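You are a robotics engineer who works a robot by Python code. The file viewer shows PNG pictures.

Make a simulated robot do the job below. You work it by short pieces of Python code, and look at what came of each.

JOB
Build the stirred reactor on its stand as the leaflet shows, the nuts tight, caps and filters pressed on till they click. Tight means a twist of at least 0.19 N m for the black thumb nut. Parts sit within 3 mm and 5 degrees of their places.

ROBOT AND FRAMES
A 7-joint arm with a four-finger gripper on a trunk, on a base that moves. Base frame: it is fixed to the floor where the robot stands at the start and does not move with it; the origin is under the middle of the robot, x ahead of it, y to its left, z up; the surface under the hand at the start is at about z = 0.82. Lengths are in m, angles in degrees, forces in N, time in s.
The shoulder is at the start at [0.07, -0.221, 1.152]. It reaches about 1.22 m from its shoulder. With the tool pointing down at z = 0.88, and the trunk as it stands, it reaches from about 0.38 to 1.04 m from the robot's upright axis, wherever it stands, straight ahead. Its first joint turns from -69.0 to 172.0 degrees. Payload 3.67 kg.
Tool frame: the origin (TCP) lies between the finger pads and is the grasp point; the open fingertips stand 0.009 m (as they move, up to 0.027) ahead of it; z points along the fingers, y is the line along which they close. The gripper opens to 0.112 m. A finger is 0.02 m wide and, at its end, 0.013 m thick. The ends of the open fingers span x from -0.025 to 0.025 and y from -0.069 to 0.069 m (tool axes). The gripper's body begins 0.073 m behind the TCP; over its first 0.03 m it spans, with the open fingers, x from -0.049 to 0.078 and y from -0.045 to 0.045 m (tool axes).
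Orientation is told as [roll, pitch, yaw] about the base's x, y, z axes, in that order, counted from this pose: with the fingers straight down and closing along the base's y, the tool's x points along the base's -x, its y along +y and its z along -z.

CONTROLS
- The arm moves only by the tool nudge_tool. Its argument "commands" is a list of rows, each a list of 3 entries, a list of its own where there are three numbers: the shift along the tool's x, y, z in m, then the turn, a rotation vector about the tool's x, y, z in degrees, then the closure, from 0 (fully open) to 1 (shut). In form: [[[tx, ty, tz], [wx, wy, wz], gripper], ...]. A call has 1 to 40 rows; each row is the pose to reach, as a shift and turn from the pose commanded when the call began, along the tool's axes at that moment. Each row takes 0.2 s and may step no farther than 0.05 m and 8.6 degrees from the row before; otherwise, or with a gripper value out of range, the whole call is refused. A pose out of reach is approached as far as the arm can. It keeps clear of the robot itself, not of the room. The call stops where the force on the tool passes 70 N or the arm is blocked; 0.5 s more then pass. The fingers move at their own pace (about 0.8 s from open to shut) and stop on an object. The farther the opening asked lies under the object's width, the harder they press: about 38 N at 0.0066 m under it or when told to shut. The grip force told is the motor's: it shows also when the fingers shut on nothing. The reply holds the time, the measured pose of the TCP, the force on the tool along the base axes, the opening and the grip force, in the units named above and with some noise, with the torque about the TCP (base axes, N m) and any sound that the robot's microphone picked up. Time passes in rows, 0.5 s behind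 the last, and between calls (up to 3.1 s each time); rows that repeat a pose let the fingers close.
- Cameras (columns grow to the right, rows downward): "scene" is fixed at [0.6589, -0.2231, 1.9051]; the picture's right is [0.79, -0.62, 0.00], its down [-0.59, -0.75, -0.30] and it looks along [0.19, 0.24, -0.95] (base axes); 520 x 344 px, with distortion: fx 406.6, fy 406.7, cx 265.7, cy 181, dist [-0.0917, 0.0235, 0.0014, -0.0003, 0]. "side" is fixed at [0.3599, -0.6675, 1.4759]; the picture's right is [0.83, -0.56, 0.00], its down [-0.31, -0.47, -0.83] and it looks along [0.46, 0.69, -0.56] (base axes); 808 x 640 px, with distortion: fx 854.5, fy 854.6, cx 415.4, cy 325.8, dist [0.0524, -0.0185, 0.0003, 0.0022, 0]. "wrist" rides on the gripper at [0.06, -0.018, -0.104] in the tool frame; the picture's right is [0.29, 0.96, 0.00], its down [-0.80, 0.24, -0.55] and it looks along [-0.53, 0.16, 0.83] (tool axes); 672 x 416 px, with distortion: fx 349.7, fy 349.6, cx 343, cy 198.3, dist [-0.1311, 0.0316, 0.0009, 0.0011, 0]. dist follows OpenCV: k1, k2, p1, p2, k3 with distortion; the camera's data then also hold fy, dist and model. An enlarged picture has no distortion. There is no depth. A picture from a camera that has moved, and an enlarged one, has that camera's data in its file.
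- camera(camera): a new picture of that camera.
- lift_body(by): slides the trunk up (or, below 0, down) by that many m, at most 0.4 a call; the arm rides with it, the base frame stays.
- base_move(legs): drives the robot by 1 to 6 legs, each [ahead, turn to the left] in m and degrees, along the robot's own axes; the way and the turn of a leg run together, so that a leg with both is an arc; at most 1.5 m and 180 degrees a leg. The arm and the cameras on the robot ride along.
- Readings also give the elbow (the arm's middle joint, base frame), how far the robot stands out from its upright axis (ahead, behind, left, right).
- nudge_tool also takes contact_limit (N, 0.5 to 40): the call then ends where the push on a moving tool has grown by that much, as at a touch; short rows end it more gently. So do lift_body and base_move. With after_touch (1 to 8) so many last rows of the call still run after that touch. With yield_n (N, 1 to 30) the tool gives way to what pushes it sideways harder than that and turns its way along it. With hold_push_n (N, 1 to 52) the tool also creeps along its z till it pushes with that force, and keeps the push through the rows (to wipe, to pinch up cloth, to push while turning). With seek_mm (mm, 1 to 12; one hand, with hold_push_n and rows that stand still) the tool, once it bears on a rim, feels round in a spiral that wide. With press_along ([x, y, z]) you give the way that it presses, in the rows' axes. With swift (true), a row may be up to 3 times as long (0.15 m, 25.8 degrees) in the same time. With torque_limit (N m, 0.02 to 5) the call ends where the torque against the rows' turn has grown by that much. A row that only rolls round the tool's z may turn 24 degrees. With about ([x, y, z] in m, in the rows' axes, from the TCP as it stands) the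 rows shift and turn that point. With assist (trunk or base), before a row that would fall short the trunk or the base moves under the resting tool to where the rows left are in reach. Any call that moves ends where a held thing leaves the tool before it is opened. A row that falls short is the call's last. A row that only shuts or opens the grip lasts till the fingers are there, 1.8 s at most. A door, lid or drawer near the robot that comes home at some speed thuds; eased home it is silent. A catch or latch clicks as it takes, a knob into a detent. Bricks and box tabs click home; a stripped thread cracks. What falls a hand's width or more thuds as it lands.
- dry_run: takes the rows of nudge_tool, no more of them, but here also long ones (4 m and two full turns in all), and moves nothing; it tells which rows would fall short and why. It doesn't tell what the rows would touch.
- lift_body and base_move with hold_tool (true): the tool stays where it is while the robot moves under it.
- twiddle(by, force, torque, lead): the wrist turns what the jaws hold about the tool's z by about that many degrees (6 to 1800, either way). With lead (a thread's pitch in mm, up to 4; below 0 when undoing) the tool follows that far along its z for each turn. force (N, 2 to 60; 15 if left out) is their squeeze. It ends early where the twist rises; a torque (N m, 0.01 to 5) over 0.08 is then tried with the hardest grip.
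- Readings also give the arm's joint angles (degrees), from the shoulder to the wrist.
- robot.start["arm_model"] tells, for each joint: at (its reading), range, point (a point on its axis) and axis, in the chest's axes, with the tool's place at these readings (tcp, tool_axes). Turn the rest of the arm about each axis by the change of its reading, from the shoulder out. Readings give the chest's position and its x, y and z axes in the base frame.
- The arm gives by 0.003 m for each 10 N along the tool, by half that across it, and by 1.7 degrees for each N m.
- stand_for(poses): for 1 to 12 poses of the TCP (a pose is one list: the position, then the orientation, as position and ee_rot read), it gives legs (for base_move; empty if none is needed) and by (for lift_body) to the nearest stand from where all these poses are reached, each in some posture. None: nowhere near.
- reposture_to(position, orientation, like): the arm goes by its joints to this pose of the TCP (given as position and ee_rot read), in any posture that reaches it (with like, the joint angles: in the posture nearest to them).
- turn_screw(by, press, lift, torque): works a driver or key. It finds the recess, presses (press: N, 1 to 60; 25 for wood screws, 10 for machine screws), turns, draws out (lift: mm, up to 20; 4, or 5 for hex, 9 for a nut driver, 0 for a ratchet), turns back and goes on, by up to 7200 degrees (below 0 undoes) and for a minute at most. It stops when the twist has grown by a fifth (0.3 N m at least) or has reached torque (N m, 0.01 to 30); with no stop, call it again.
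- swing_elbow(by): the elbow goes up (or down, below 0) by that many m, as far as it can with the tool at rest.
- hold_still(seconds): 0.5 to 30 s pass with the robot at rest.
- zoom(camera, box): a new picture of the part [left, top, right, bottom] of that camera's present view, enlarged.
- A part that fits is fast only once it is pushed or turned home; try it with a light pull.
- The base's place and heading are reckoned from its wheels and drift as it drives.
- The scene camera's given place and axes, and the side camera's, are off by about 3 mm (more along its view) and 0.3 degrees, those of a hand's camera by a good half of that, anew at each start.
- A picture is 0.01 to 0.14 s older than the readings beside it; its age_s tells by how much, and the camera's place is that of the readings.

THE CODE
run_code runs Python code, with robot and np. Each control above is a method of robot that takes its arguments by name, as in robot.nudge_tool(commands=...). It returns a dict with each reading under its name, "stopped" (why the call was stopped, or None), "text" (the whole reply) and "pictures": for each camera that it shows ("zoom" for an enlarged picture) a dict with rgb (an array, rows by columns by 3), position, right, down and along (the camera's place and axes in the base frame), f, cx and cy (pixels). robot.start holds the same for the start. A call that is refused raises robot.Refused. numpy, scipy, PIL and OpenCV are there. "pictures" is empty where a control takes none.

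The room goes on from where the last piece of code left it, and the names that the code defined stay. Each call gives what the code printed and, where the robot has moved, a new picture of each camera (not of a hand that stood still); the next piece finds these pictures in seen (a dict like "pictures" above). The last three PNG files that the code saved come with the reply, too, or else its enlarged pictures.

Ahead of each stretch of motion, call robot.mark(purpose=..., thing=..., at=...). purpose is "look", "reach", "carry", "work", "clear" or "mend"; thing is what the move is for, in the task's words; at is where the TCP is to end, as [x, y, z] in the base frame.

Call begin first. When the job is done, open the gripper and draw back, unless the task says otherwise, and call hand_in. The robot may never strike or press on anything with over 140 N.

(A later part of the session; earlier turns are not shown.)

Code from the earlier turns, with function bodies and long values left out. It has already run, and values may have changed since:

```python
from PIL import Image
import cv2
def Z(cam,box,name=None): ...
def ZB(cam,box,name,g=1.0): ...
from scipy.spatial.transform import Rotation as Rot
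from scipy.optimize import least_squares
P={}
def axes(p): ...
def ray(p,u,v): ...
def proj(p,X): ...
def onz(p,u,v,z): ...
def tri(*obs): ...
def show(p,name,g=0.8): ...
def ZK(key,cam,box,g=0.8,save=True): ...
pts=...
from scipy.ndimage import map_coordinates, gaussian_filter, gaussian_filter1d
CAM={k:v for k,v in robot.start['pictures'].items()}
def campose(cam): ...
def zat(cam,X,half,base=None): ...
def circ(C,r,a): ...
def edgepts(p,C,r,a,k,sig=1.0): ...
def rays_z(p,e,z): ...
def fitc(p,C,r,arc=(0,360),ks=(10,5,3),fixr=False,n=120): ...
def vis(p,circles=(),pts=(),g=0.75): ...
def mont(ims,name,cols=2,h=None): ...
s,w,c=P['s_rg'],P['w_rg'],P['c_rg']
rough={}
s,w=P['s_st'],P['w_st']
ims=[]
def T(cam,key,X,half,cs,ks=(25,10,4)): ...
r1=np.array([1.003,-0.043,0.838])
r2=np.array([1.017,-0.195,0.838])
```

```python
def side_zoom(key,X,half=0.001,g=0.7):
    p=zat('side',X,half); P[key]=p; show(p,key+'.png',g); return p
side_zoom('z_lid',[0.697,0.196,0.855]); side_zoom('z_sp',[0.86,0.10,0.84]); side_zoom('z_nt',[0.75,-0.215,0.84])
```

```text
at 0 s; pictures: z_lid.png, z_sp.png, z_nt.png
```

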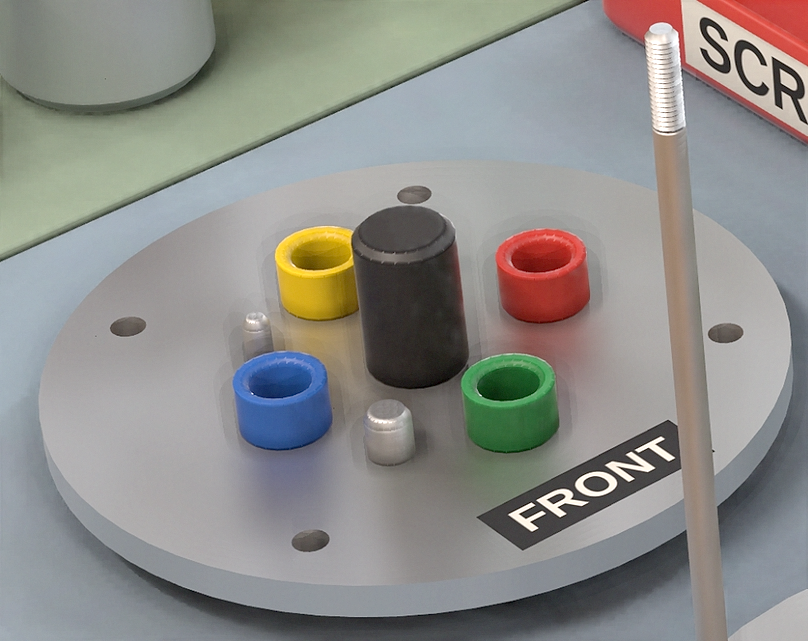

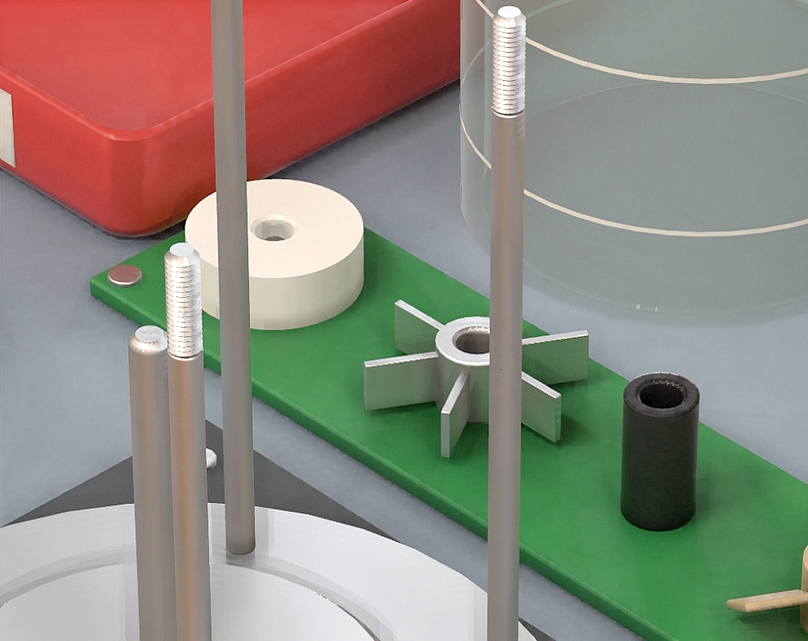

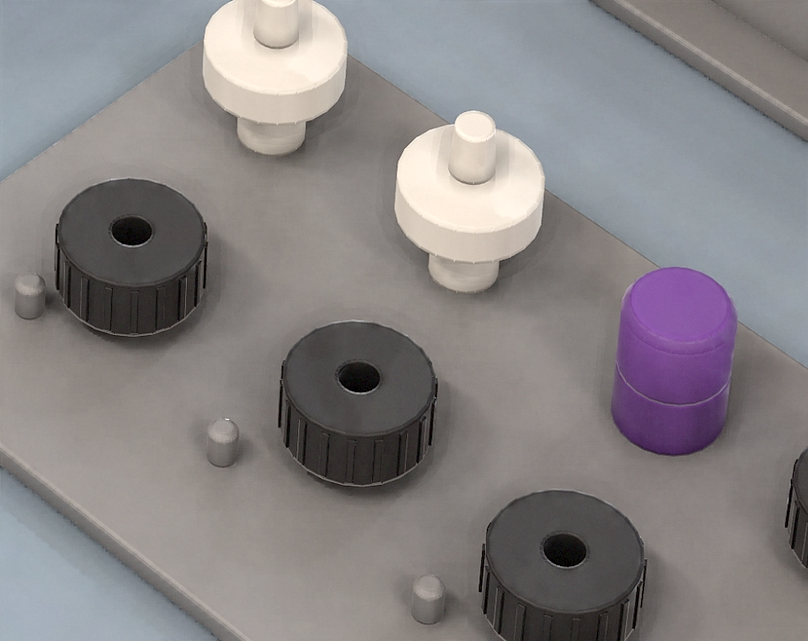

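```python
H={}
def addH(k,r,**kw): H[k]=dict(r=r,**kw)
S,W=P['s_st'],P['w_st']
rad={'sc--':.0035,'sc-+':.0035,'sc+-':.0035,'white':.0182,'rush':.008,'spacer':.0075,'prop':.008,'yel':.0095,'redp':.0095,'blu':.0095,'grn':.0095,'h2':.0035,'h3':.0035,'h4':.0035}
for k,r in rad.items(): addH(k,r,side=(S,*pts[k][0]),wrist=(W,*pts[k][1]))
S,W=P['s_nt'],P['w_nt']
for k,(a,b,r) in {'n1':((204,189),(491,202),.0033),'n2':((340,277),(357,197),.0033),'n3':((463,380),(225,172),.0033),'n4':((647,342),(169,294),.0033),'scr':((48,232),(579,105),.0035)}.items():
    addH(k,r,side=(S,*a),wrist=(W,*b))
S,W,C_=P['s_rg'],P['w_rg'],P['c_rg']
for k,(a,b,cc) in {'pY':((170,72),(319,238),(181,196)),'pB':((293,107),(219,240),(219,226)),'pG':((405,271),(147,194),(254,264))}.items():
    addH(k,.005,side=(S,*a),wrist=(W,*b),scene=(C_,*cc))
addH('rack',.0035,side=(S,39,465),wrist=(W,394,72),scene=(C_,135,231))
addH('tr2',.0035,side=(S,770,377),scene=(C_,369,168))
addH('strip1',.0035,wrist=(W,418,204),scene=(C_,176,155))
H['sc+-']['scene']=(C_,93,190); H['prop']['scene']=(C_,112,126); H['spacer']['scene']=(C_,74,93); H['rush']['scene']=(C_,36,62); H['n1']['scene']=(C_,80,337)
OBS=[]; ims=[]
def crop(p,X,im,n=110):
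    u=proj(p,X)[0]; return cv2.getRectSubPix(im,(2*n,2*n),(float(u[0]),float(u[1])))
for k,h in H.items():
    X,_=tri(*[h[c] for c in ('side','wrist','scene') if c in h]); rough[k]=X
    for c in ('side','wrist','scene'):
        if c not in h: continue
        C0=onz(*h[c],X[2]); p=zat(c,C0,0.001)
        C1,r,e=fitc(p,C0,h['r'],ks=(5,3,2) if c!='scene' else (3,2))
        u=proj(p,C1)[0]; OBS.append(dict(k=k,cam=c,p={a:b for a,b in p.items() if a not in('rgb','_f')},u=u,pose=0))
        print(k,c,C1,round(r*2000,1),round(e,2),np.round((C1-C0)*1000,1))
        im=crop(p,C1,vis(p,[(C1,r)],[C1]),80); cv2.putText(im,k+c[:2],(2,12),0,0.45,(255,255,0)); ims.append(im)
mont(ims,'a.png',cols=10)
```

```text
sc-- side [ 0.6751 -0.0931  0.8351] 7.6 0.02 [ 0.2 -0.1  0. ]
sc-- wrist [ 0.6731 -0.0919  0.8351] 7.5 0.05 [0.2 0.2 0. ]
sc-+ side [0.6469 0.0595 0.8358] 7.7 0.01 [0.3 0.2 0. ]
sc-+ wrist [0.6447 0.0607 0.8358] 7.6 0.01 [-0.1  0.2  0. ]
sc+- side [ 0.8313 -0.0609  0.8304] 7.7 0.06 [-0.2  0.1  0. ]
sc+- wrist [ 0.8276 -0.0632  0.8304] 7.7 0.0 [ 0.4 -0.3  0. ]
sc+- scene [ 0.834  -0.0636  0.8304] 7.5 0.02 [0.1 0.2 0. ]
white side [0.8554 0.1457 0.8412] 39.9 0.03 [-0.3 -0.2  0. ]
white wrist [0.8525 0.1469 0.8412] 39.8 0.03 [0.8 0.3 0. ]
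rush side [0.8713 0.0879 0.8378] 18.5 0.08 [ 0.2 -0.3  0. ]
rush wrist [0.8668 0.0853 0.8378] 18.3 0.05 [-0.6  0.3  0. ]
rush scene [0.8726 0.0854 0.8378] 18.0 0.04 [-0.6 -0.1  0. ]
spacer side [0.8792 0.0297 0.8558] 12.8 0.11 [ 0.  -0.9  0. ]
spacer wrist [0.8748 0.0297 0.8558] 15.9 0.02 [1.5 1.1 0. ]
spacer scene [0.8801 0.028  0.8558] 14.7 0.18 [0.2 0.6 0. ]
prop side [ 0.8903 -0.0192  0.8381] 18.1 0.06 [-0.1 -0.1  0. ]
prop wrist [ 0.8862 -0.0216  0.8381] 17.9 0.05 [0.9 0.1 0. ]
prop scene [ 0.8927 -0.0217  0.8381] 17.7 0.05 [0.  1.1 0. ]
yel side [0.6912 0.2253 0.8587] 19.3 0.07 [-0.1 -1.3  0. ]
yel wrist [0.6905 0.2296 0.8587] 19.2 0.03 [0.9 1.4 0. ]
redp side [0.7304 0.1974 0.8598] 16.9 0.14 [-0.2 -0.9  0. ]
redp wrist [0.7287 0.1982 0.8598] 19.1 0.14 [-0.1 -1.2  0. ]
blu side [0.6641 0.1852 0.8602] 17.3 0.1 [ 0.  -0.4  0. ]
blu wrist [0.6623 0.1856 0.8602] 19.6 0.12 [-0.3 -1.4  0. ]
grn side [0.7042 0.1593 0.859 ] 17.3 0.08 [ 0.1 -0.7  0. ]
grn wrist [0.7027 0.1634 0.859 ] 19.1 0.03 [0.6 2.1 0. ]
h2 side [0.6532 0.1502 0.8434] 7.6 0.0 [-0.2 -0.5  0. ]
h2 wrist [0.6514 0.1523 0.8434] 7.5 0.02 [-0.1  0.1  0. ]
h3 side [0.7587 0.1689 0.8437] 7.6 0.0 [-0.4 -0.6  0. ]
h3 wrist [0.7568 0.1716 0.8437] 7.4 0.04 [0.7 0.7 0. ]
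h4 side [0.727  0.2573 0.8429] 7.6 0.02 [ 0.2 -0.3  0. ]
h4 wrist [0.7245 0.2589 0.8429] 7.4 0.01 [-0.3 -0.4  0. ]
n1 side [ 0.7242 -0.1737  0.8405] 6.6 0.05 [-0.1 -0.1  0. ]
n1 wrist [ 0.7213 -0.1746  0.8405] 7.0 0.01 [0.3 0.1 0. ]
n1 scene [ 0.7282 -0.1757  0.8405] 7.1 0.03 [ 0.9 -0.8  0. ]
n2 side [ 0.7354 -0.2219  0.8419] 6.6 0.04 [0.  0.1 0. ]
n2 wrist [ 0.7332 -0.2213  0.8419] 6.9 0.0 [0.2 0.  0. ]
n3 side [ 0.7404 -0.2684  0.8419] 6.6 0.04 [-0.2 -0.1  0. ]
n3 wrist [ 0.7384 -0.2677  0.8419] 6.8 0.05 [-0.  0.  0.]
n4 side [ 0.7898 -0.2853  0.8415] 6.6 0.04 [-0.  0.  0.]
n4 wrist [ 0.7876 -0.2848  0.8415] 6.8 0.05 [ 0.3 -0.1  0. ]
scr side [ 0.6851 -0.1531  0.828 ] 7.6 0.05 [-0.1 -0.2  0. ]
scr wrist [ 0.6831 -0.1519  0.828 ] 7.3 0.06 [0.3 0.2 0. ]
pY side [ 0.8677 -0.1365  0.9798] 9.9 0.06 [-0.5 -0.6  0. ]
pY wrist [ 0.8642 -0.1383  0.9798] 10.2 0.08 [ 1.3 -0.2  0. ]
pY scene [ 0.8696 -0.1389  0.9798] 10.6 0.13 [0.3 1.  0. ]
pB side [ 0.8761 -0.1806  0.9898] 10.4 0.07 [ 0.1 -0.2  0. ]
pB wrist [ 0.8715 -0.1824  0.9898] 11.6 0.14 [ 0.8 -0.2  0. ]
pB scene [ 0.8772 -0.1831  0.9898] 10.0 0.11 [ 1.1 -0.3  0. ]
pG side [ 0.8847 -0.2246  0.9538] 9.8 0.04 [ 0.1 -0.4  0. ]
pG wrist [ 0.8805 -0.2268  0.9538] 11.3 0.14 [ 0.9 -0.3  0. ]
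pG scene [ 0.8866 -0.2274  0.9538] 10.6 0.14 [-0.3  0.3  0. ]
rack side [ 0.8395 -0.1223  0.8242] 7.6 0.09 [-0.2 -0.3  0. ]
rack wrist [ 0.8361 -0.1237  0.8242] 7.3 0.06 [ 0.7 -0.1  0. ]
rack scene [ 0.8432 -0.1244  0.8242] 7.2 0.05 [1.  0.3 0. ]
tr2 side [ 1.0811 -0.2249  0.8212] 7.6 0.1 [-0.1  0.1  0. ]
tr2 scene [ 1.0851 -0.2271  0.8212] 8.0 0.07 [0.3 0.5 0. ]
strip1 wrist [ 0.9345 -0.0862  0.8032] 8.1 0.0 [-0.2 -0.2  0. ]
strip1 scene [ 0.935  -0.0849  0.8032] 7.8 0.03 [0.1 0.7 0. ]
at 0 s; pictures: a.png
```

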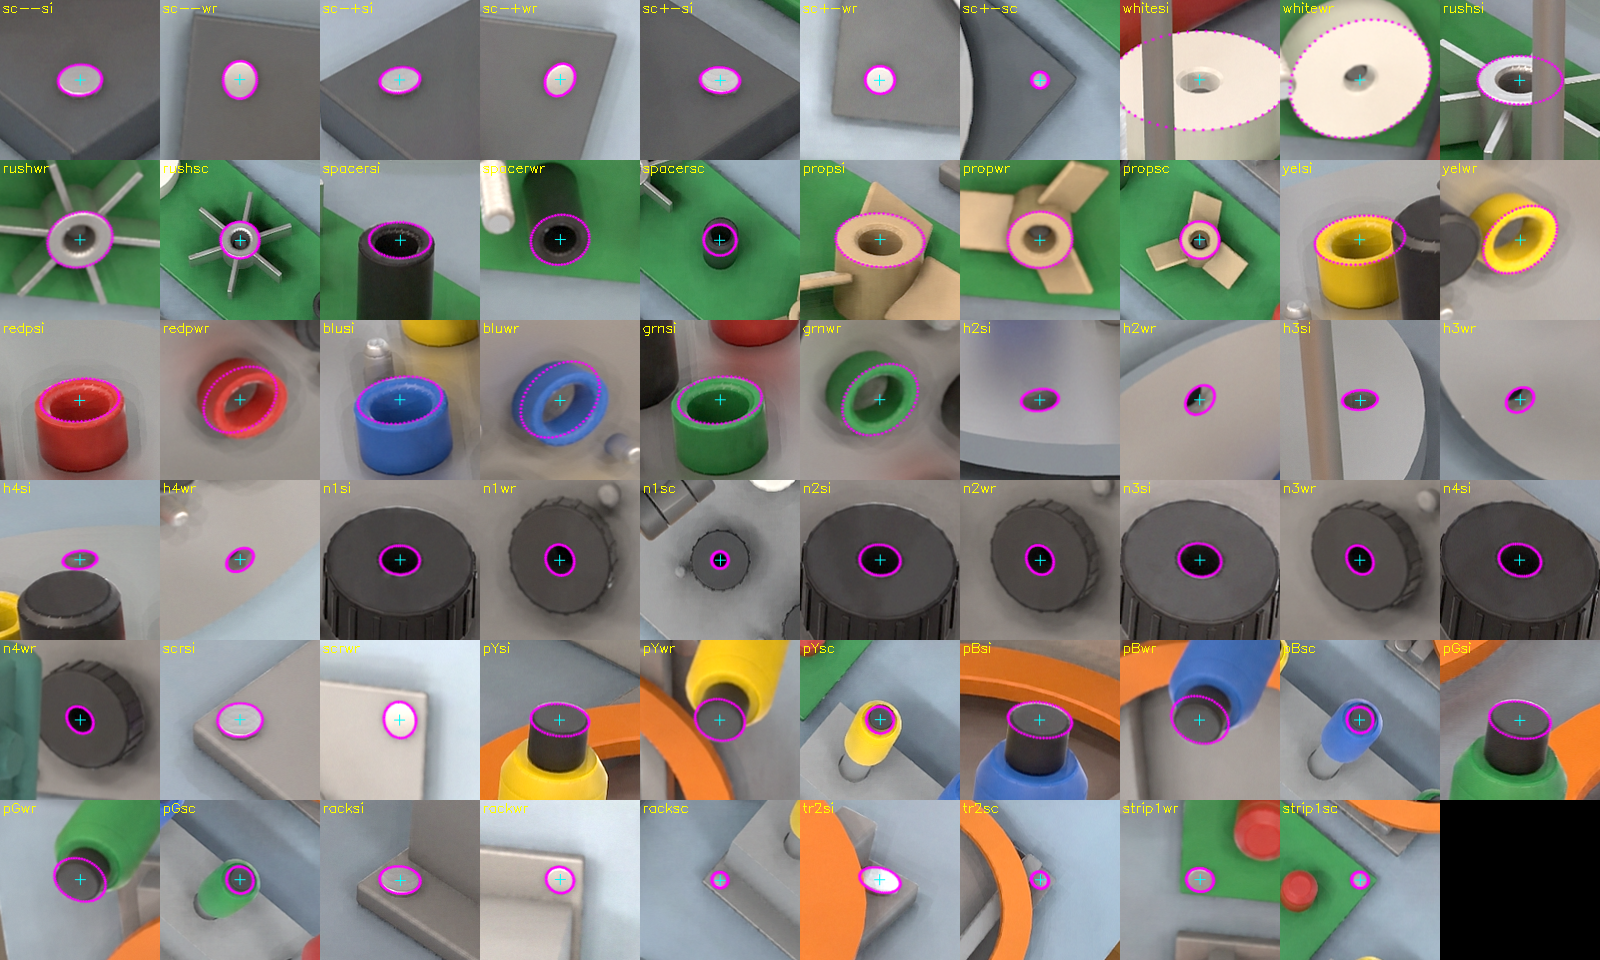

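```python
for i in range(4):
    r=robot.camera(camera='wrist'); p=r['pictures']['wrist']; print(p['position'],p['along'],p['right'],r.get('position'),r.get('ee_rot'))
print(r['text'])
for o in OBS[1:12:2]: print(o['cam'],o['p']['position'],o['p']['along'])
```

```text
[ 0.6208 -0.119   1.3365] [ 0.53    0.1588 -0.8329] [-0.2879  0.9577 -0.0006] None None
[ 0.6208 -0.119   1.3365] [ 0.53    0.1588 -0.8329] [-0.2879  0.9577 -0.0006] None None
[ 0.6208 -0.119   1.3365] [ 0.53    0.1588 -0.8329] [-0.2879  0.9577 -0.0006] None None
[ 0.6208 -0.119   1.3365] [ 0.53    0.1588 -0.8329] [-0.2879  0.9577 -0.0006] None None
taken
wrist [ 0.6208 -0.119   1.3365] [ 0.53    0.1588 -0.8329]
wrist [ 0.6208 -0.119   1.3365] [ 0.53    0.1588 -0.8329]
wrist [ 0.6208 -0.119   1.3365] [ 0.53    0.1588 -0.8329]
side [ 0.3599 -0.6675  1.4759] [ 0.4585  0.6863 -0.5645]
side [ 0.3599 -0.6675  1.4759] [ 0.4585  0.6863 -0.5645]
scene [ 0.6589 -0.2231  1.9051] [ 0.1876  0.2387 -0.9528]
at 0 s; pictures: none, as the robot has not moved
```

```python
ZK('g1','side',[275,10,410,117],0.6); ZK('g2','side',[335,60,470,167],0.6)
a=ZK('g3','wrist',[90,50,202,119],0.6,False); b=ZK('g4','wrist',[90,125,202,194],0.6,False); c=ZK('g5','wrist',[445,145,557,214],0.6,False); d=ZK('g6','wrist',[430,205,542,274],0.6,False)
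mont([vis(x) for x in (a,b,c,d)],'a.png')
```

```text
at 0 s; pictures: g1.png, g2.png, a.png
```

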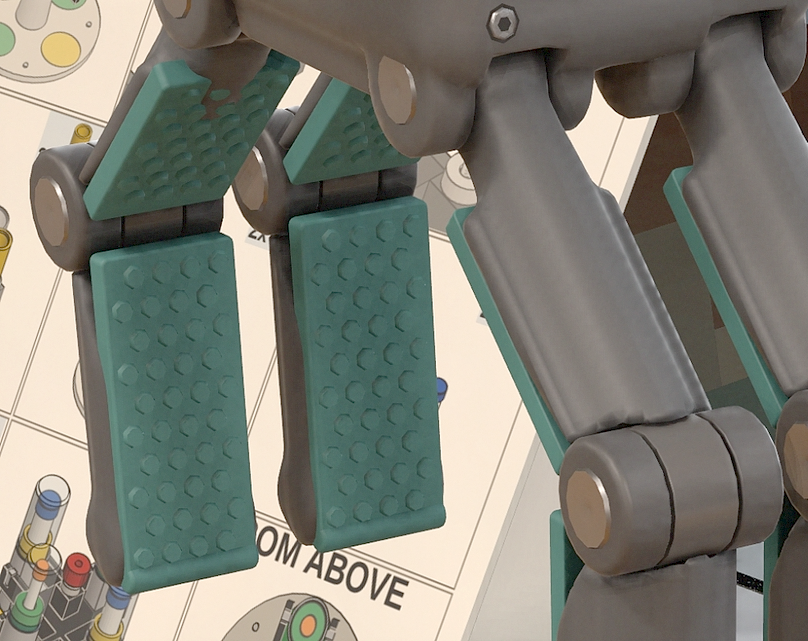

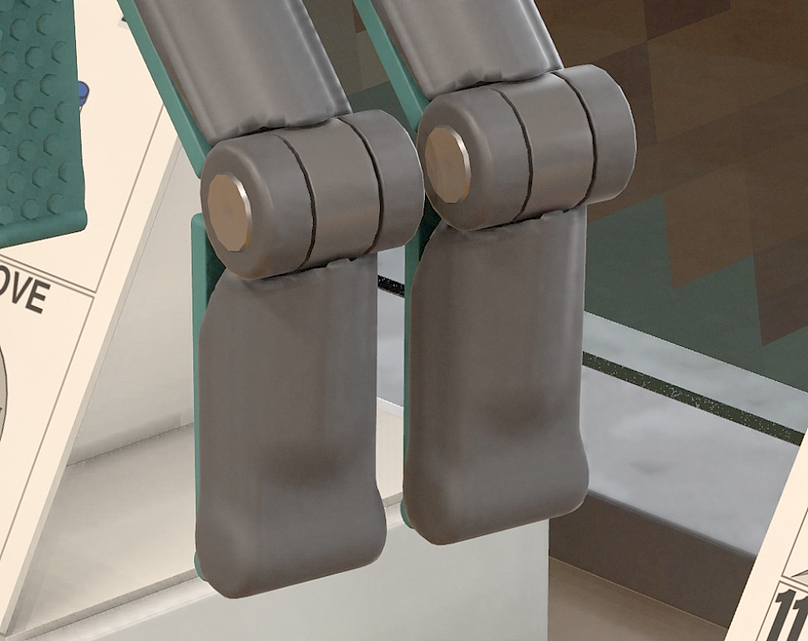

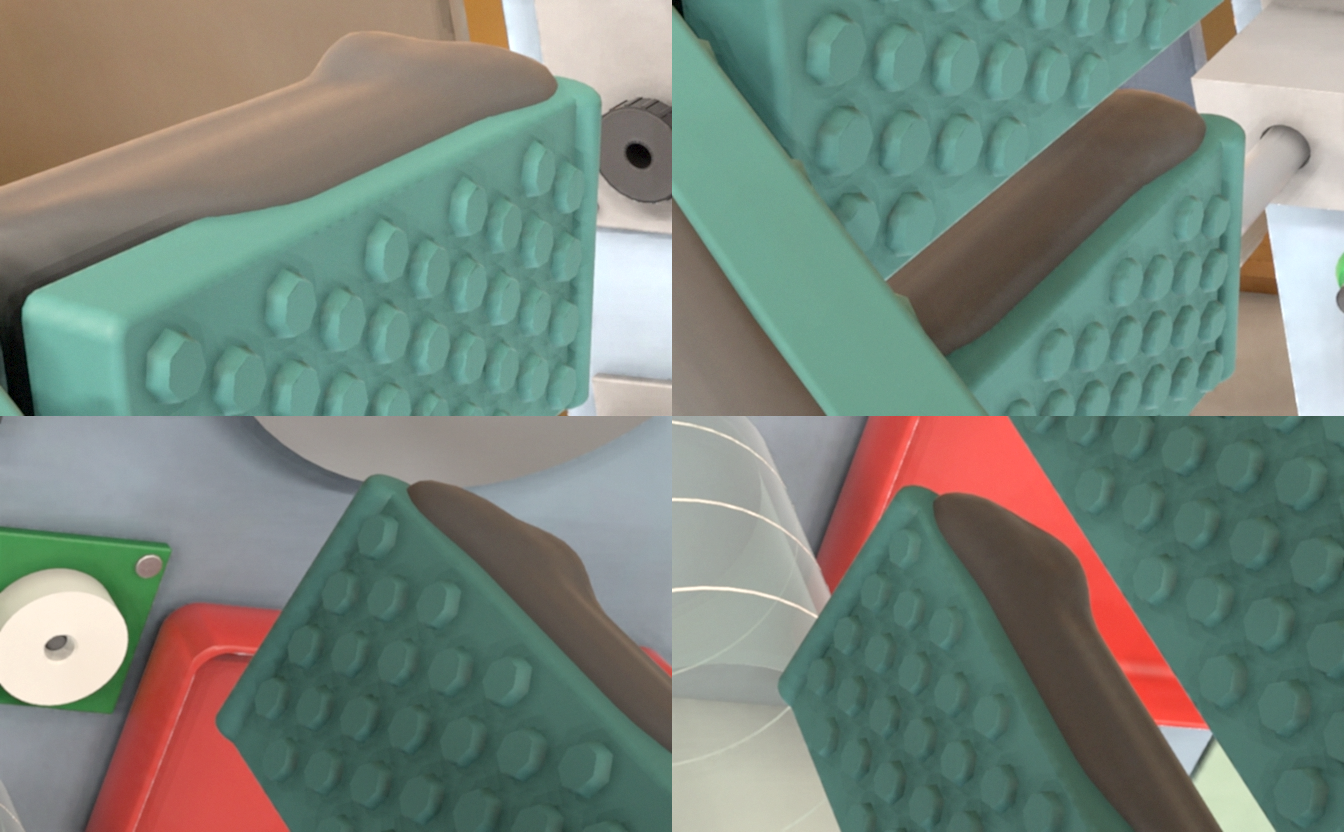

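```python
R0=np.diag([-1.,1,-1])
def Rof(e): return Rot.from_euler('xyz',e,degrees=True).as_matrix()@R0
def eof(R): return Rot.from_matrix(R@R0).as_euler('xyz',degrees=True)
def meta(p): return {a:b for a,b in p.items() if a not in('rgb','_f')}
w0=CAM['wrist']; Rt0=Rof([0,-0.03,0.0])
MA=axes(w0)@Rt0          # camera axes in the tool frame (rows)
MP=np.array([0.0597,-0.0182,-0.104])
def toolpose(pw):
    R=axes(pw).T@MA; return np.array(pw['position'])-R@MP,R
print(MA,toolpose(w0)[0])
bad={('spacer','side'),('spacer','scene'),('spacer','wrist')}
OBS=[o for o in OBS if o['k'] not in('spacer','redp','blu','grn','yel')]
for o in OBS: o['s']=1.5 if o['k'][0]=='p' and o['k']!='prop' else 0.7
# tool features
TF=[]
def tf(key,pic,cam,u,v,s=1.5): TF.append(dict(k=key,cam=cam,p=meta(P[pic]),u=np.array([u,v],float),s=s,pose=0))
for i,uv in enumerate([(143,557),(172,551),(198,546),(226,541)]): tf(('b',1,1,i),'g1','side',*uv)
for i,uv in enumerate([(335,517),(362,511),(386,506),(413,500)]): tf(('b',1,-1,i),'g1','side',*uv)
for i,uv in enumerate([(377,121),(339,177),(304,231),(269,280)]): tf(('b',1,1,i),'g5','wrist',*uv,3)
for i,uv in enumerate([(231,132),(201,176),(174,218),(147,260)]): tf(('b',1,-1,i),'g6','wrist',*uv,3)
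for i,uv in enumerate([(568,192),(565,258),(563,322),(562,388)]): tf(('b',-1,1,3-i),'g3','wrist',*uv,3)
for i,uv in enumerate([(544,217),(541,268),(539,321),(537,370)]): tf(('b',-1,-1,3-i),'g4','wrist',*uv,3)
tf(('m',1),'g1','side',50,212,2); tf(('m',-1),'g1','side',584,509,2); tf(('h',-1),'g1','side',394,90,2)
tf(('m',-1),'w_l','wrist',80,92,3); tf(('h',-1),'w_l','wrist',250,350,5); tf(('m',1),'w_r','wrist',525,165,3); tf(('h',1),'w_r','wrist',478,330,5)
TP={0:toolpose(w0)}
G0=np.array([0.015,0.006,0.0042,0.056,0.005, 0.026,0.064,-0.04, 0.026,0.03,-0.08])
def gfeat(k,g):
    if k[0]=='b': return np.array([k[2]*g[0]+k[1]*(g[1]-k[3]*g[2]),k[1]*g[3],g[4]])
    if k[0]=='m': return np.array([g[5],k[1]*g[6],g[7]])
    return np.array([g[8],k[1]*g[9],g[10]])
COR={c:np.zeros(6) for c in('side','scene','wrist')}
def fix(p,cam=None,c=None):
    cam=cam or p['cam']; c=COR[cam] if c is None else c
    A=axes(p); q=dict(p); q['position']=np.array(p['position'])+A.T@c[:3]
    A2=Rot.from_rotvec(c[3:]).as_matrix().T@A; q['right'],q['down'],q['along']=A2; q['cam']=cam; return q
GROUPS=[['sc--','sc-+','sc+-'],['n1','n2','n3','n4'],['h2','h3','h4'],['scr','rack','tr2'],['white','rush','prop']][:4]
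VERT=[]; X={}
def BA(verbose=True):
    global GG,PE
    keys=sorted({o['k'] for o in OBS}); ki={k:i for i,k in enumerate(keys)}
    poses=sorted({o['pose'] for o in OBS+TF if o['cam']=='wrist'}|{0}); pi={k:i for i,k in enumerate(poses)}
    x0=np.r_[COR['side'],COR['scene'],COR['wrist'],G0,np.zeros(6*len(poses)),np.concatenate([X.get(k,rough.get(k)) for k in keys])]
    n0=29+6*len(poses)
    def f(x,det=False):
        c={'side':x[:6],'scene':x[6:12],'wrist':x[12:18]}; g=x[18:29]; pe=x[29:n0].reshape(-1,6); Xs=x[n0:].reshape(-1,3); r=[]; D=[]
        for o in OBS:
            cc=c[o['cam']]+(pe[pi[o['pose']]] if o['cam']=='wrist' else 0)
            e=proj(fix(o['p'],o['cam'],cc),Xs[ki[o['k']]])[0]-o['u']; r+=list(e/o['s']); D.append((o['k'],o['cam'],o['pose'],e))
        for o in TF:
            t,R=TP[o['pose']]; e=proj(fix(o['p'],o['cam'],c[o['cam']]),t+R@gfeat(o['k'],g))[0]-o['u']; r+=list(e/o['s']); D.append((o['k'],o['cam'],o['pose'],e))
        if det: return D
        for cam,sp,sr in(('side',.003,.3),('scene',.003,.3),('wrist',.0017,.17)):
            r+=list(c[cam][:3]/(sp*np.array([.7,.7,1.4])))+list(c[cam][3:]/np.radians(sr*.8))
        r+=list((pe[:,:3]/PS[0]).ravel())+list((pe[:,3:]/np.radians(PS[1])).ravel())
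        r+=[(g[0]-.015)/.0005,(g[3]-.056)/.0005,(g[4]-.005)/.001]
        for G in GROUPS:
            z=np.array([Xs[ki[k],2] for k in G if k in ki]); r+=list((z-z.mean())/.0001)
        for a,b in VERT: r+=list((Xs[ki[a],:2]-Xs[ki[b],:2])/.0002)
        return np.array(r)
    o=least_squares(f,x0,x_scale=1e-3,loss='soft_l1',f_scale=2.,max_nfev=25); x=o.x
    COR.update(side=x[:6],scene=x[6:12],wrist=x[12:18]); GG=x[18:29]; PE=dict(zip(poses,x[29:n0].reshape(-1,6)))
    for k in keys: X[k]=x[n0+3*ki[k]:n0+3*ki[k]+3]
    cov=np.linalg.pinv(o.jac.T@o.jac); sd=np.sqrt(np.diag(cov))
    for c in COR: print(c,COR[c][:3]*1000,np.degrees(COR[c][3:]))
    print('cost',o.cost,'g',GG*1000)
    if verbose:
        for k in keys: print(k,X[k],np.round(sd[n0+3*ki[k]:n0+3*ki[k]+3]*1000,2))
    for d in f(x,True):
        if np.linalg.norm(d[3])>3: print('big',d)
PS=[.0003,.05]
BA()
```

```text
[[ 0.2879  0.9577  0.0005]
 [-0.7979  0.2402 -0.5529]
 [-0.5296  0.1588  0.8332]] [ 0.6806 -0.1008  1.2325]
side [-0.2846  1.0462  0.3165] [ 0.0299 -0.1097 -0.258 ]
scene [-0.4023 -1.6231  2.596 ] [-0.1499 -0.2383  0.1767]
wrist [ 1.5909 -0.2846  1.1156] [-0.1859  0.0064 -0.1229]
cost 20.996666209662344 g [ 14.9349   7.5031   4.1818  56.3264   4.4831  26.1761  68.9797 -39.8987  26.3399  28.3143 -77.9468]
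h2 [0.6531 0.1568 0.8375] [0.68 1.42 2.16]
h3 [0.7597 0.1768 0.8375] [0.89 1.52 2.17]
h4 [0.7268 0.2644 0.8375] [0.88 1.89 2.17]
n1 [ 0.7234 -0.1729  0.8396] [0.63 0.68 2.01]
n2 [ 0.7358 -0.2199  0.8396] [0.66 0.76 2.01]
n3 [ 0.741  -0.2665  0.8396] [0.69 0.87 2.01]
n4 [ 0.7904 -0.2834  0.8397] [0.83 0.93 2.01]
pB [ 0.8729 -0.1804  0.9908] [1.03 0.68 1.51]
pG [ 0.8817 -0.2246  0.9553] [1.07 0.78 1.63]
pY [ 0.8651 -0.1363  0.9807] [0.98 0.62 1.54]
prop [ 0.8872 -0.0198  0.8397] [1.15 0.84 2.08]
rack [ 0.838  -0.1218  0.8245] [0.96 0.7  2.08]
rush [0.8676 0.0868 0.8393] [1.14 1.17 2.13]
sc+- [ 0.8289 -0.0613  0.8315] [0.94 0.73 2.06]
sc-+ [0.6465 0.0635 0.8315] [0.6  1.03 2.06]
sc-- [ 0.6753 -0.0901  0.8315] [0.56 0.64 2.06]
scr [ 0.6855 -0.1504  0.8245] [0.57 0.65 2.08]
strip1 [ 0.9243 -0.0853  0.8242] [1.41 0.77 2.44]
tr2 [ 1.0772 -0.2248  0.8245] [1.93 1.   2.08]
white [0.8557 0.151  0.8374] [1.2  1.49 2.22]
big (('m', 1), 'wrist', 0, array([12.1362, -0.9017]))
at 0 s; pictures: none, as the robot has not moved
```

```python
def F(key,cam=None):
    p=P[key]; return fix(p,cam or p.get('cam') or {'s':'side','w':'wrist','c':'scene','z':'side'}[key[0]])
def zc(cam,X,half=0.001,base=None):
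    p=zat(cam,X,half,base); q=fix(p,cam); q['raw']=meta(p); return q
def zof(p,u,v,xy):
    o,d=ray(p,u,v); t=np.dot(np.array(xy[:2])-o[:2],d[:2])/np.dot(d[:2],d[:2]); return (o+t*d)[2]
s,w=F('s_st'),F('w_st')
for k,(a,b) in pts.items():
    if k[:2] in('ro','rb','sh','re','kn','sp'): rough[k],e=tri((s,*a),(w,*b)); print(k,rough[k],e)
ims=[]
cen=rough['shaft']
for cam in('side','wrist'):
    p=zc(cam,[cen[0],cen[1],0.85],0.08); out=[]
    for z,r in((0.842,0.0775),(0.854,0.045)):
        C,r2,e=fitc(p,[cen[0],cen[1],z],r,ks=(10,5,3)); out.append((C,r2)); print(cam,C,r2*2000,e)
    ims.append(vis(p,out)); P['stand_'+cam]=p
mont(ims,'a.png')
g0=[0.975,0.135,0.88]
ims=[]
for cam in('side','wrist','scene'):
    p=zc(cam,g0,0.1); P['gl_'+cam]=p; ims.append(vis(p))
Image.fromarray(ims[0]).save('b.png'); mont(ims[1:],'c.png')
```

```text
rod-- [ 0.7101 -0.0589  1.0029] [0.1243 0.1243]
rod-+ [0.6898 0.046  1.0037] [0.286 0.286]
rod+- [ 0.7975 -0.0272  1.0038] [0.3964 0.3964]
rod++ [0.7833 0.0467 1.0039] [0.0802 0.0802]
shaft [0.7379 0.0013 0.9397] [0.1562 0.1562]
rb-- [ 0.7099 -0.0592  0.843 ] [0.2479 0.2479]
rb-+ [0.6902 0.0476 0.8425] [0.0367 0.0367]
rb+- [ 0.7973 -0.0263  0.8428] [0.6243 0.6243]
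rb++ [0.7836 0.0485 0.8426] [0.4238 0.4238]
shb [0.7368 0.001  0.8551] [0.3494 0.3494]
spacer [0.8748 0.03   0.857 ] [0.9988 0.9988]
red [ 0.8941 -0.0739  0.842 ] [0.952 0.952]
knob [0.698  0.2012 0.8729] [0.0471 0.0471]
redp [0.7304 0.2039 0.8553] [0.2638 0.2638]
side [0.738  0.0018 0.842 ] 160.28785741388012 0.0780736502278695
side [0.7379 0.0018 0.854 ] 89.27217870393953 0.10094750393749297
wrist [0.7374 0.0011 0.842 ] 160.31874834040642 0.014790135075284927
wrist [ 0.7376 -0.0001  0.854 ] 91.70166320968032 0.19786137481991178
at 0 s; pictures: a.png, b.png, c.png
```

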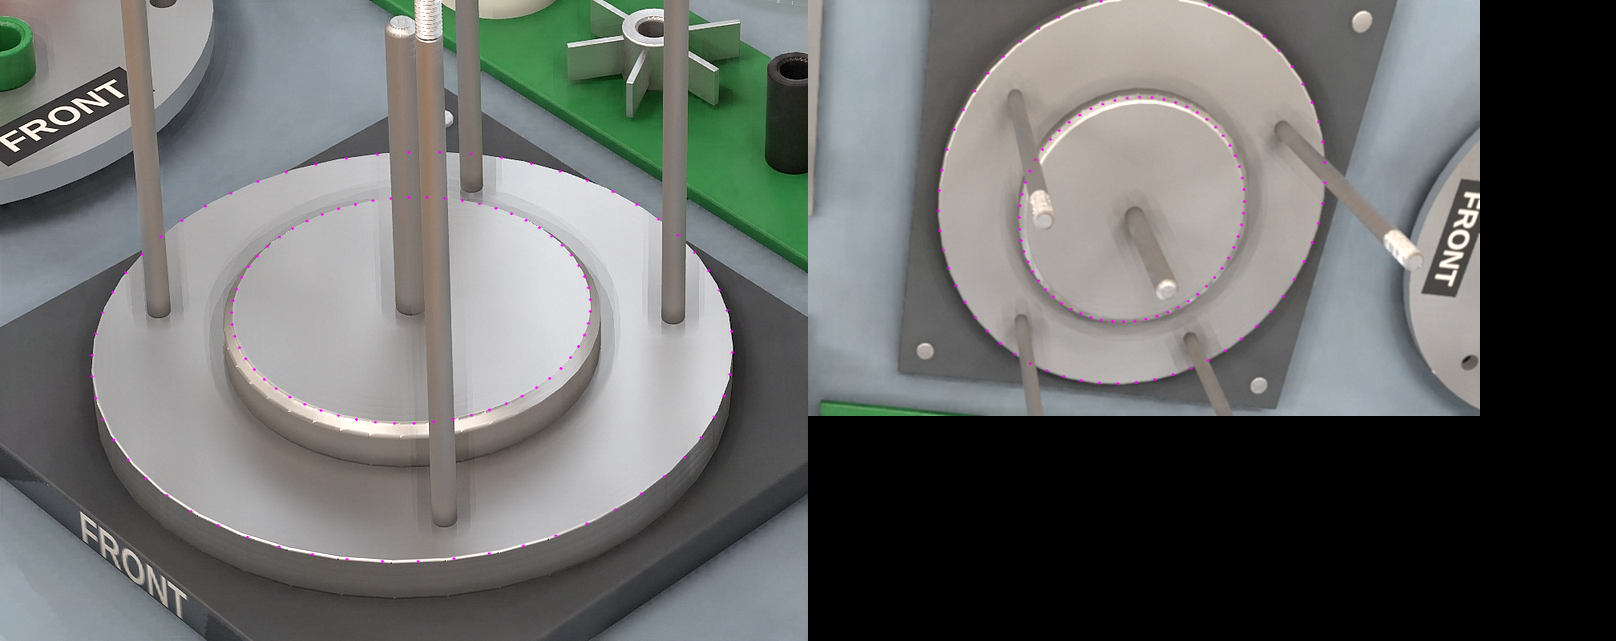

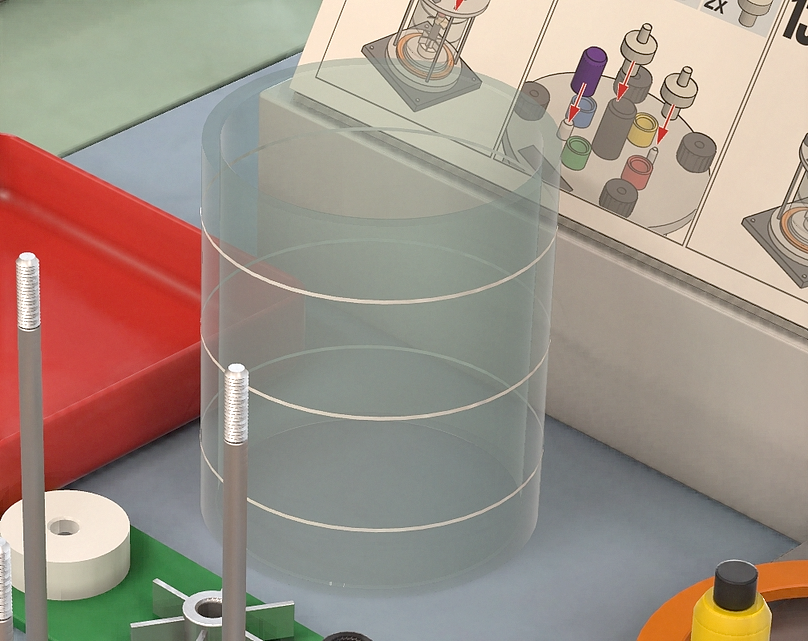

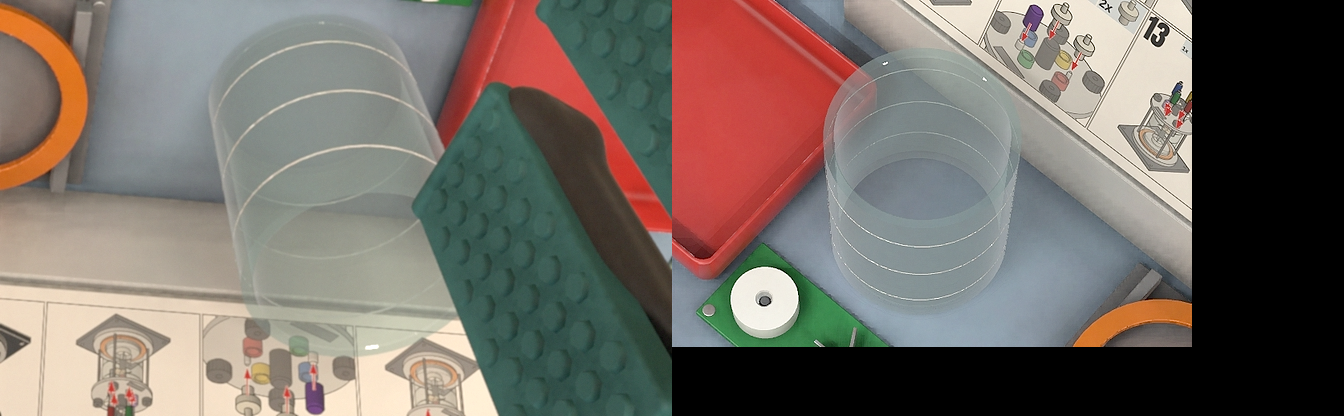

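```python
def fitmulti(obs,x0,model):
    # obs: (pic, (u,v), circle index); model(x)-> list of (C,r)
    def f(x):
        cs=model(x); r=[]
        for p,u,i in obs:
            C,rr=cs[i]; Q=onz(p,u[0],u[1],C[2]); r.append((np.hypot(*(Q[:2]-C[:2]))-rr)*1000)
        return np.array(r)
    o=least_squares(f,x0,x_scale=1e-3,loss='soft_l1',f_scale=.3); return o.x,o.fun
s,w,c=P['gl_side'],P['gl_wrist'],P['gl_scene']
obs=[(s,u,0) for u in[(390,529),(300,522),(230,494),(480,514),(530,480)]]+[(s,u,1) for u in[(390,418),(300,408),(225,376),(480,403),(535,370)]]+[(s,u,2) for u in[(390,302),(300,291),(225,255),(480,289),(540,255)]]
obs+=[(w,u,0) for u in[(325,42),(260,58),(390,58)]]+[(w,u,1) for u in[(335,91),(265,108),(410,115)]]+[(w,u,2) for u in[(365,146),(285,168),(425,157)]]
obs+=[(c,(u[0]-672,u[1]),0) for u in[(920,300)]]+[(c,(u[0]-672,u[1]),1) for u in[(920,274)]]+[(c,(u[0]-672,u[1]),2) for u in[(920,247)]]
obs+=[(s,u,3) for u in[(375,58),(202,140),(290,68)]]+[(c,(u[0]-672,u[1]),3) for u in[(922,47),(824,135),(1021,140),(920,227)]]+[(s,u,4) for u in[(370,591)]]+[(s,u,5) for u in[(385,218),(221,140),(541,150)]]
m=lambda x:[(np.r_[x[:2],x[3]],x[2]),(np.r_[x[:2],x[4]],x[2]),(np.r_[x[:2],x[5]],x[2]),(np.r_[x[:2],x[6]],x[2]),(np.r_[x[:2],x[7]],x[2]),(np.r_[x[:2],x[6]],x[8])]
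x,e=fitmulti(obs,[.97,.135,.055,.84,.88,.92,.95,.82,.049],m); print(x,np.round(e,1)); GL=x
mont([vis(s,m(x)),vis(c,m(x))],'a.png')
ims=[]
for n,c0 in((1,[1.003,-0.043,0.838]),(2,[1.017,-0.195,0.838])):
  for z in (0.837,):
    for cam in('side','wrist','scene'):
        p=F(f'{cam}_r{n}',cam); out=[]
        for r in(0.061,0.0485):
            C,r2,e=fitc(p,[c0[0],c0[1],z],r,ks=(14,8,3)); out.append((C,r2)); print(n,cam,C,round(r2*2000,1),round(e,2))
        ims.append(vis(p,out))
mont([ims[0],ims[3]],'b.png')
s,c=F('c_all'),fix(CAM['side'],'side')
for n,a,b in[('leaf near R bottom',(722,379),(401,133)),('leaf top-left',(516,15),None),('leaf top-right',(801,82),None)]:
    if b: print(n,onz(c,*a,0.82),onz(s,*b,0.82))
mont([ims[1],ims[2],ims[4],ims[5]],'c.png')
```

```text
[0.9592 0.1337 0.0541 0.8429 0.8835 0.9236 0.9484 0.821  0.0482] [-1.6  0.   1.8  0.1  0.2 -0.3 -0.1  1.4 -0.1  0.1  0.  -0.  -0.1 -0.  -0.4 -0.4  1.6 -0.5  0.3  4.  -3.5  0.1  0.1  0.6  0.  -0.1  0.1  0.1 -0.2
 -0.   0.8 -0.9  0.  -1.1 -0.   0.3  0.1 -0.4]
1 side [ 1.0026 -0.0406  0.837 ] 122.6 0.04
1 side [ 1.002  -0.0412  0.837 ] 96.2 0.07
1 wrist [ 1.0016 -0.0429  0.837 ] 122.7 0.01
1 wrist [ 1.001  -0.0431  0.837 ] 96.4 0.06
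1 scene [ 1.0009 -0.0427  0.837 ] 122.6 0.01
1 scene [ 1.0006 -0.043   0.837 ] 96.2 0.11
2 side [ 1.0161 -0.1946  0.837 ] 122.0 0.28
2 side [ 1.0155 -0.1947  0.837 ] 97.8 0.3
2 wrist [ 1.015  -0.1922  0.837 ] 122.8 0.01
2 wrist [ 1.0145 -0.1922  0.837 ] 96.4 0.08
2 scene [ 1.0144 -0.1917  0.837 ] 122.5 0.01
2 scene [ 1.0141 -0.1918  0.837 ] 96.3 0.11
leaf near R bottom [ 1.1427 -0.1747  0.82  ] [ 1.1161 -0.1483  0.82  ]
at 0 s; pictures: a.png, b.png, c.png
```

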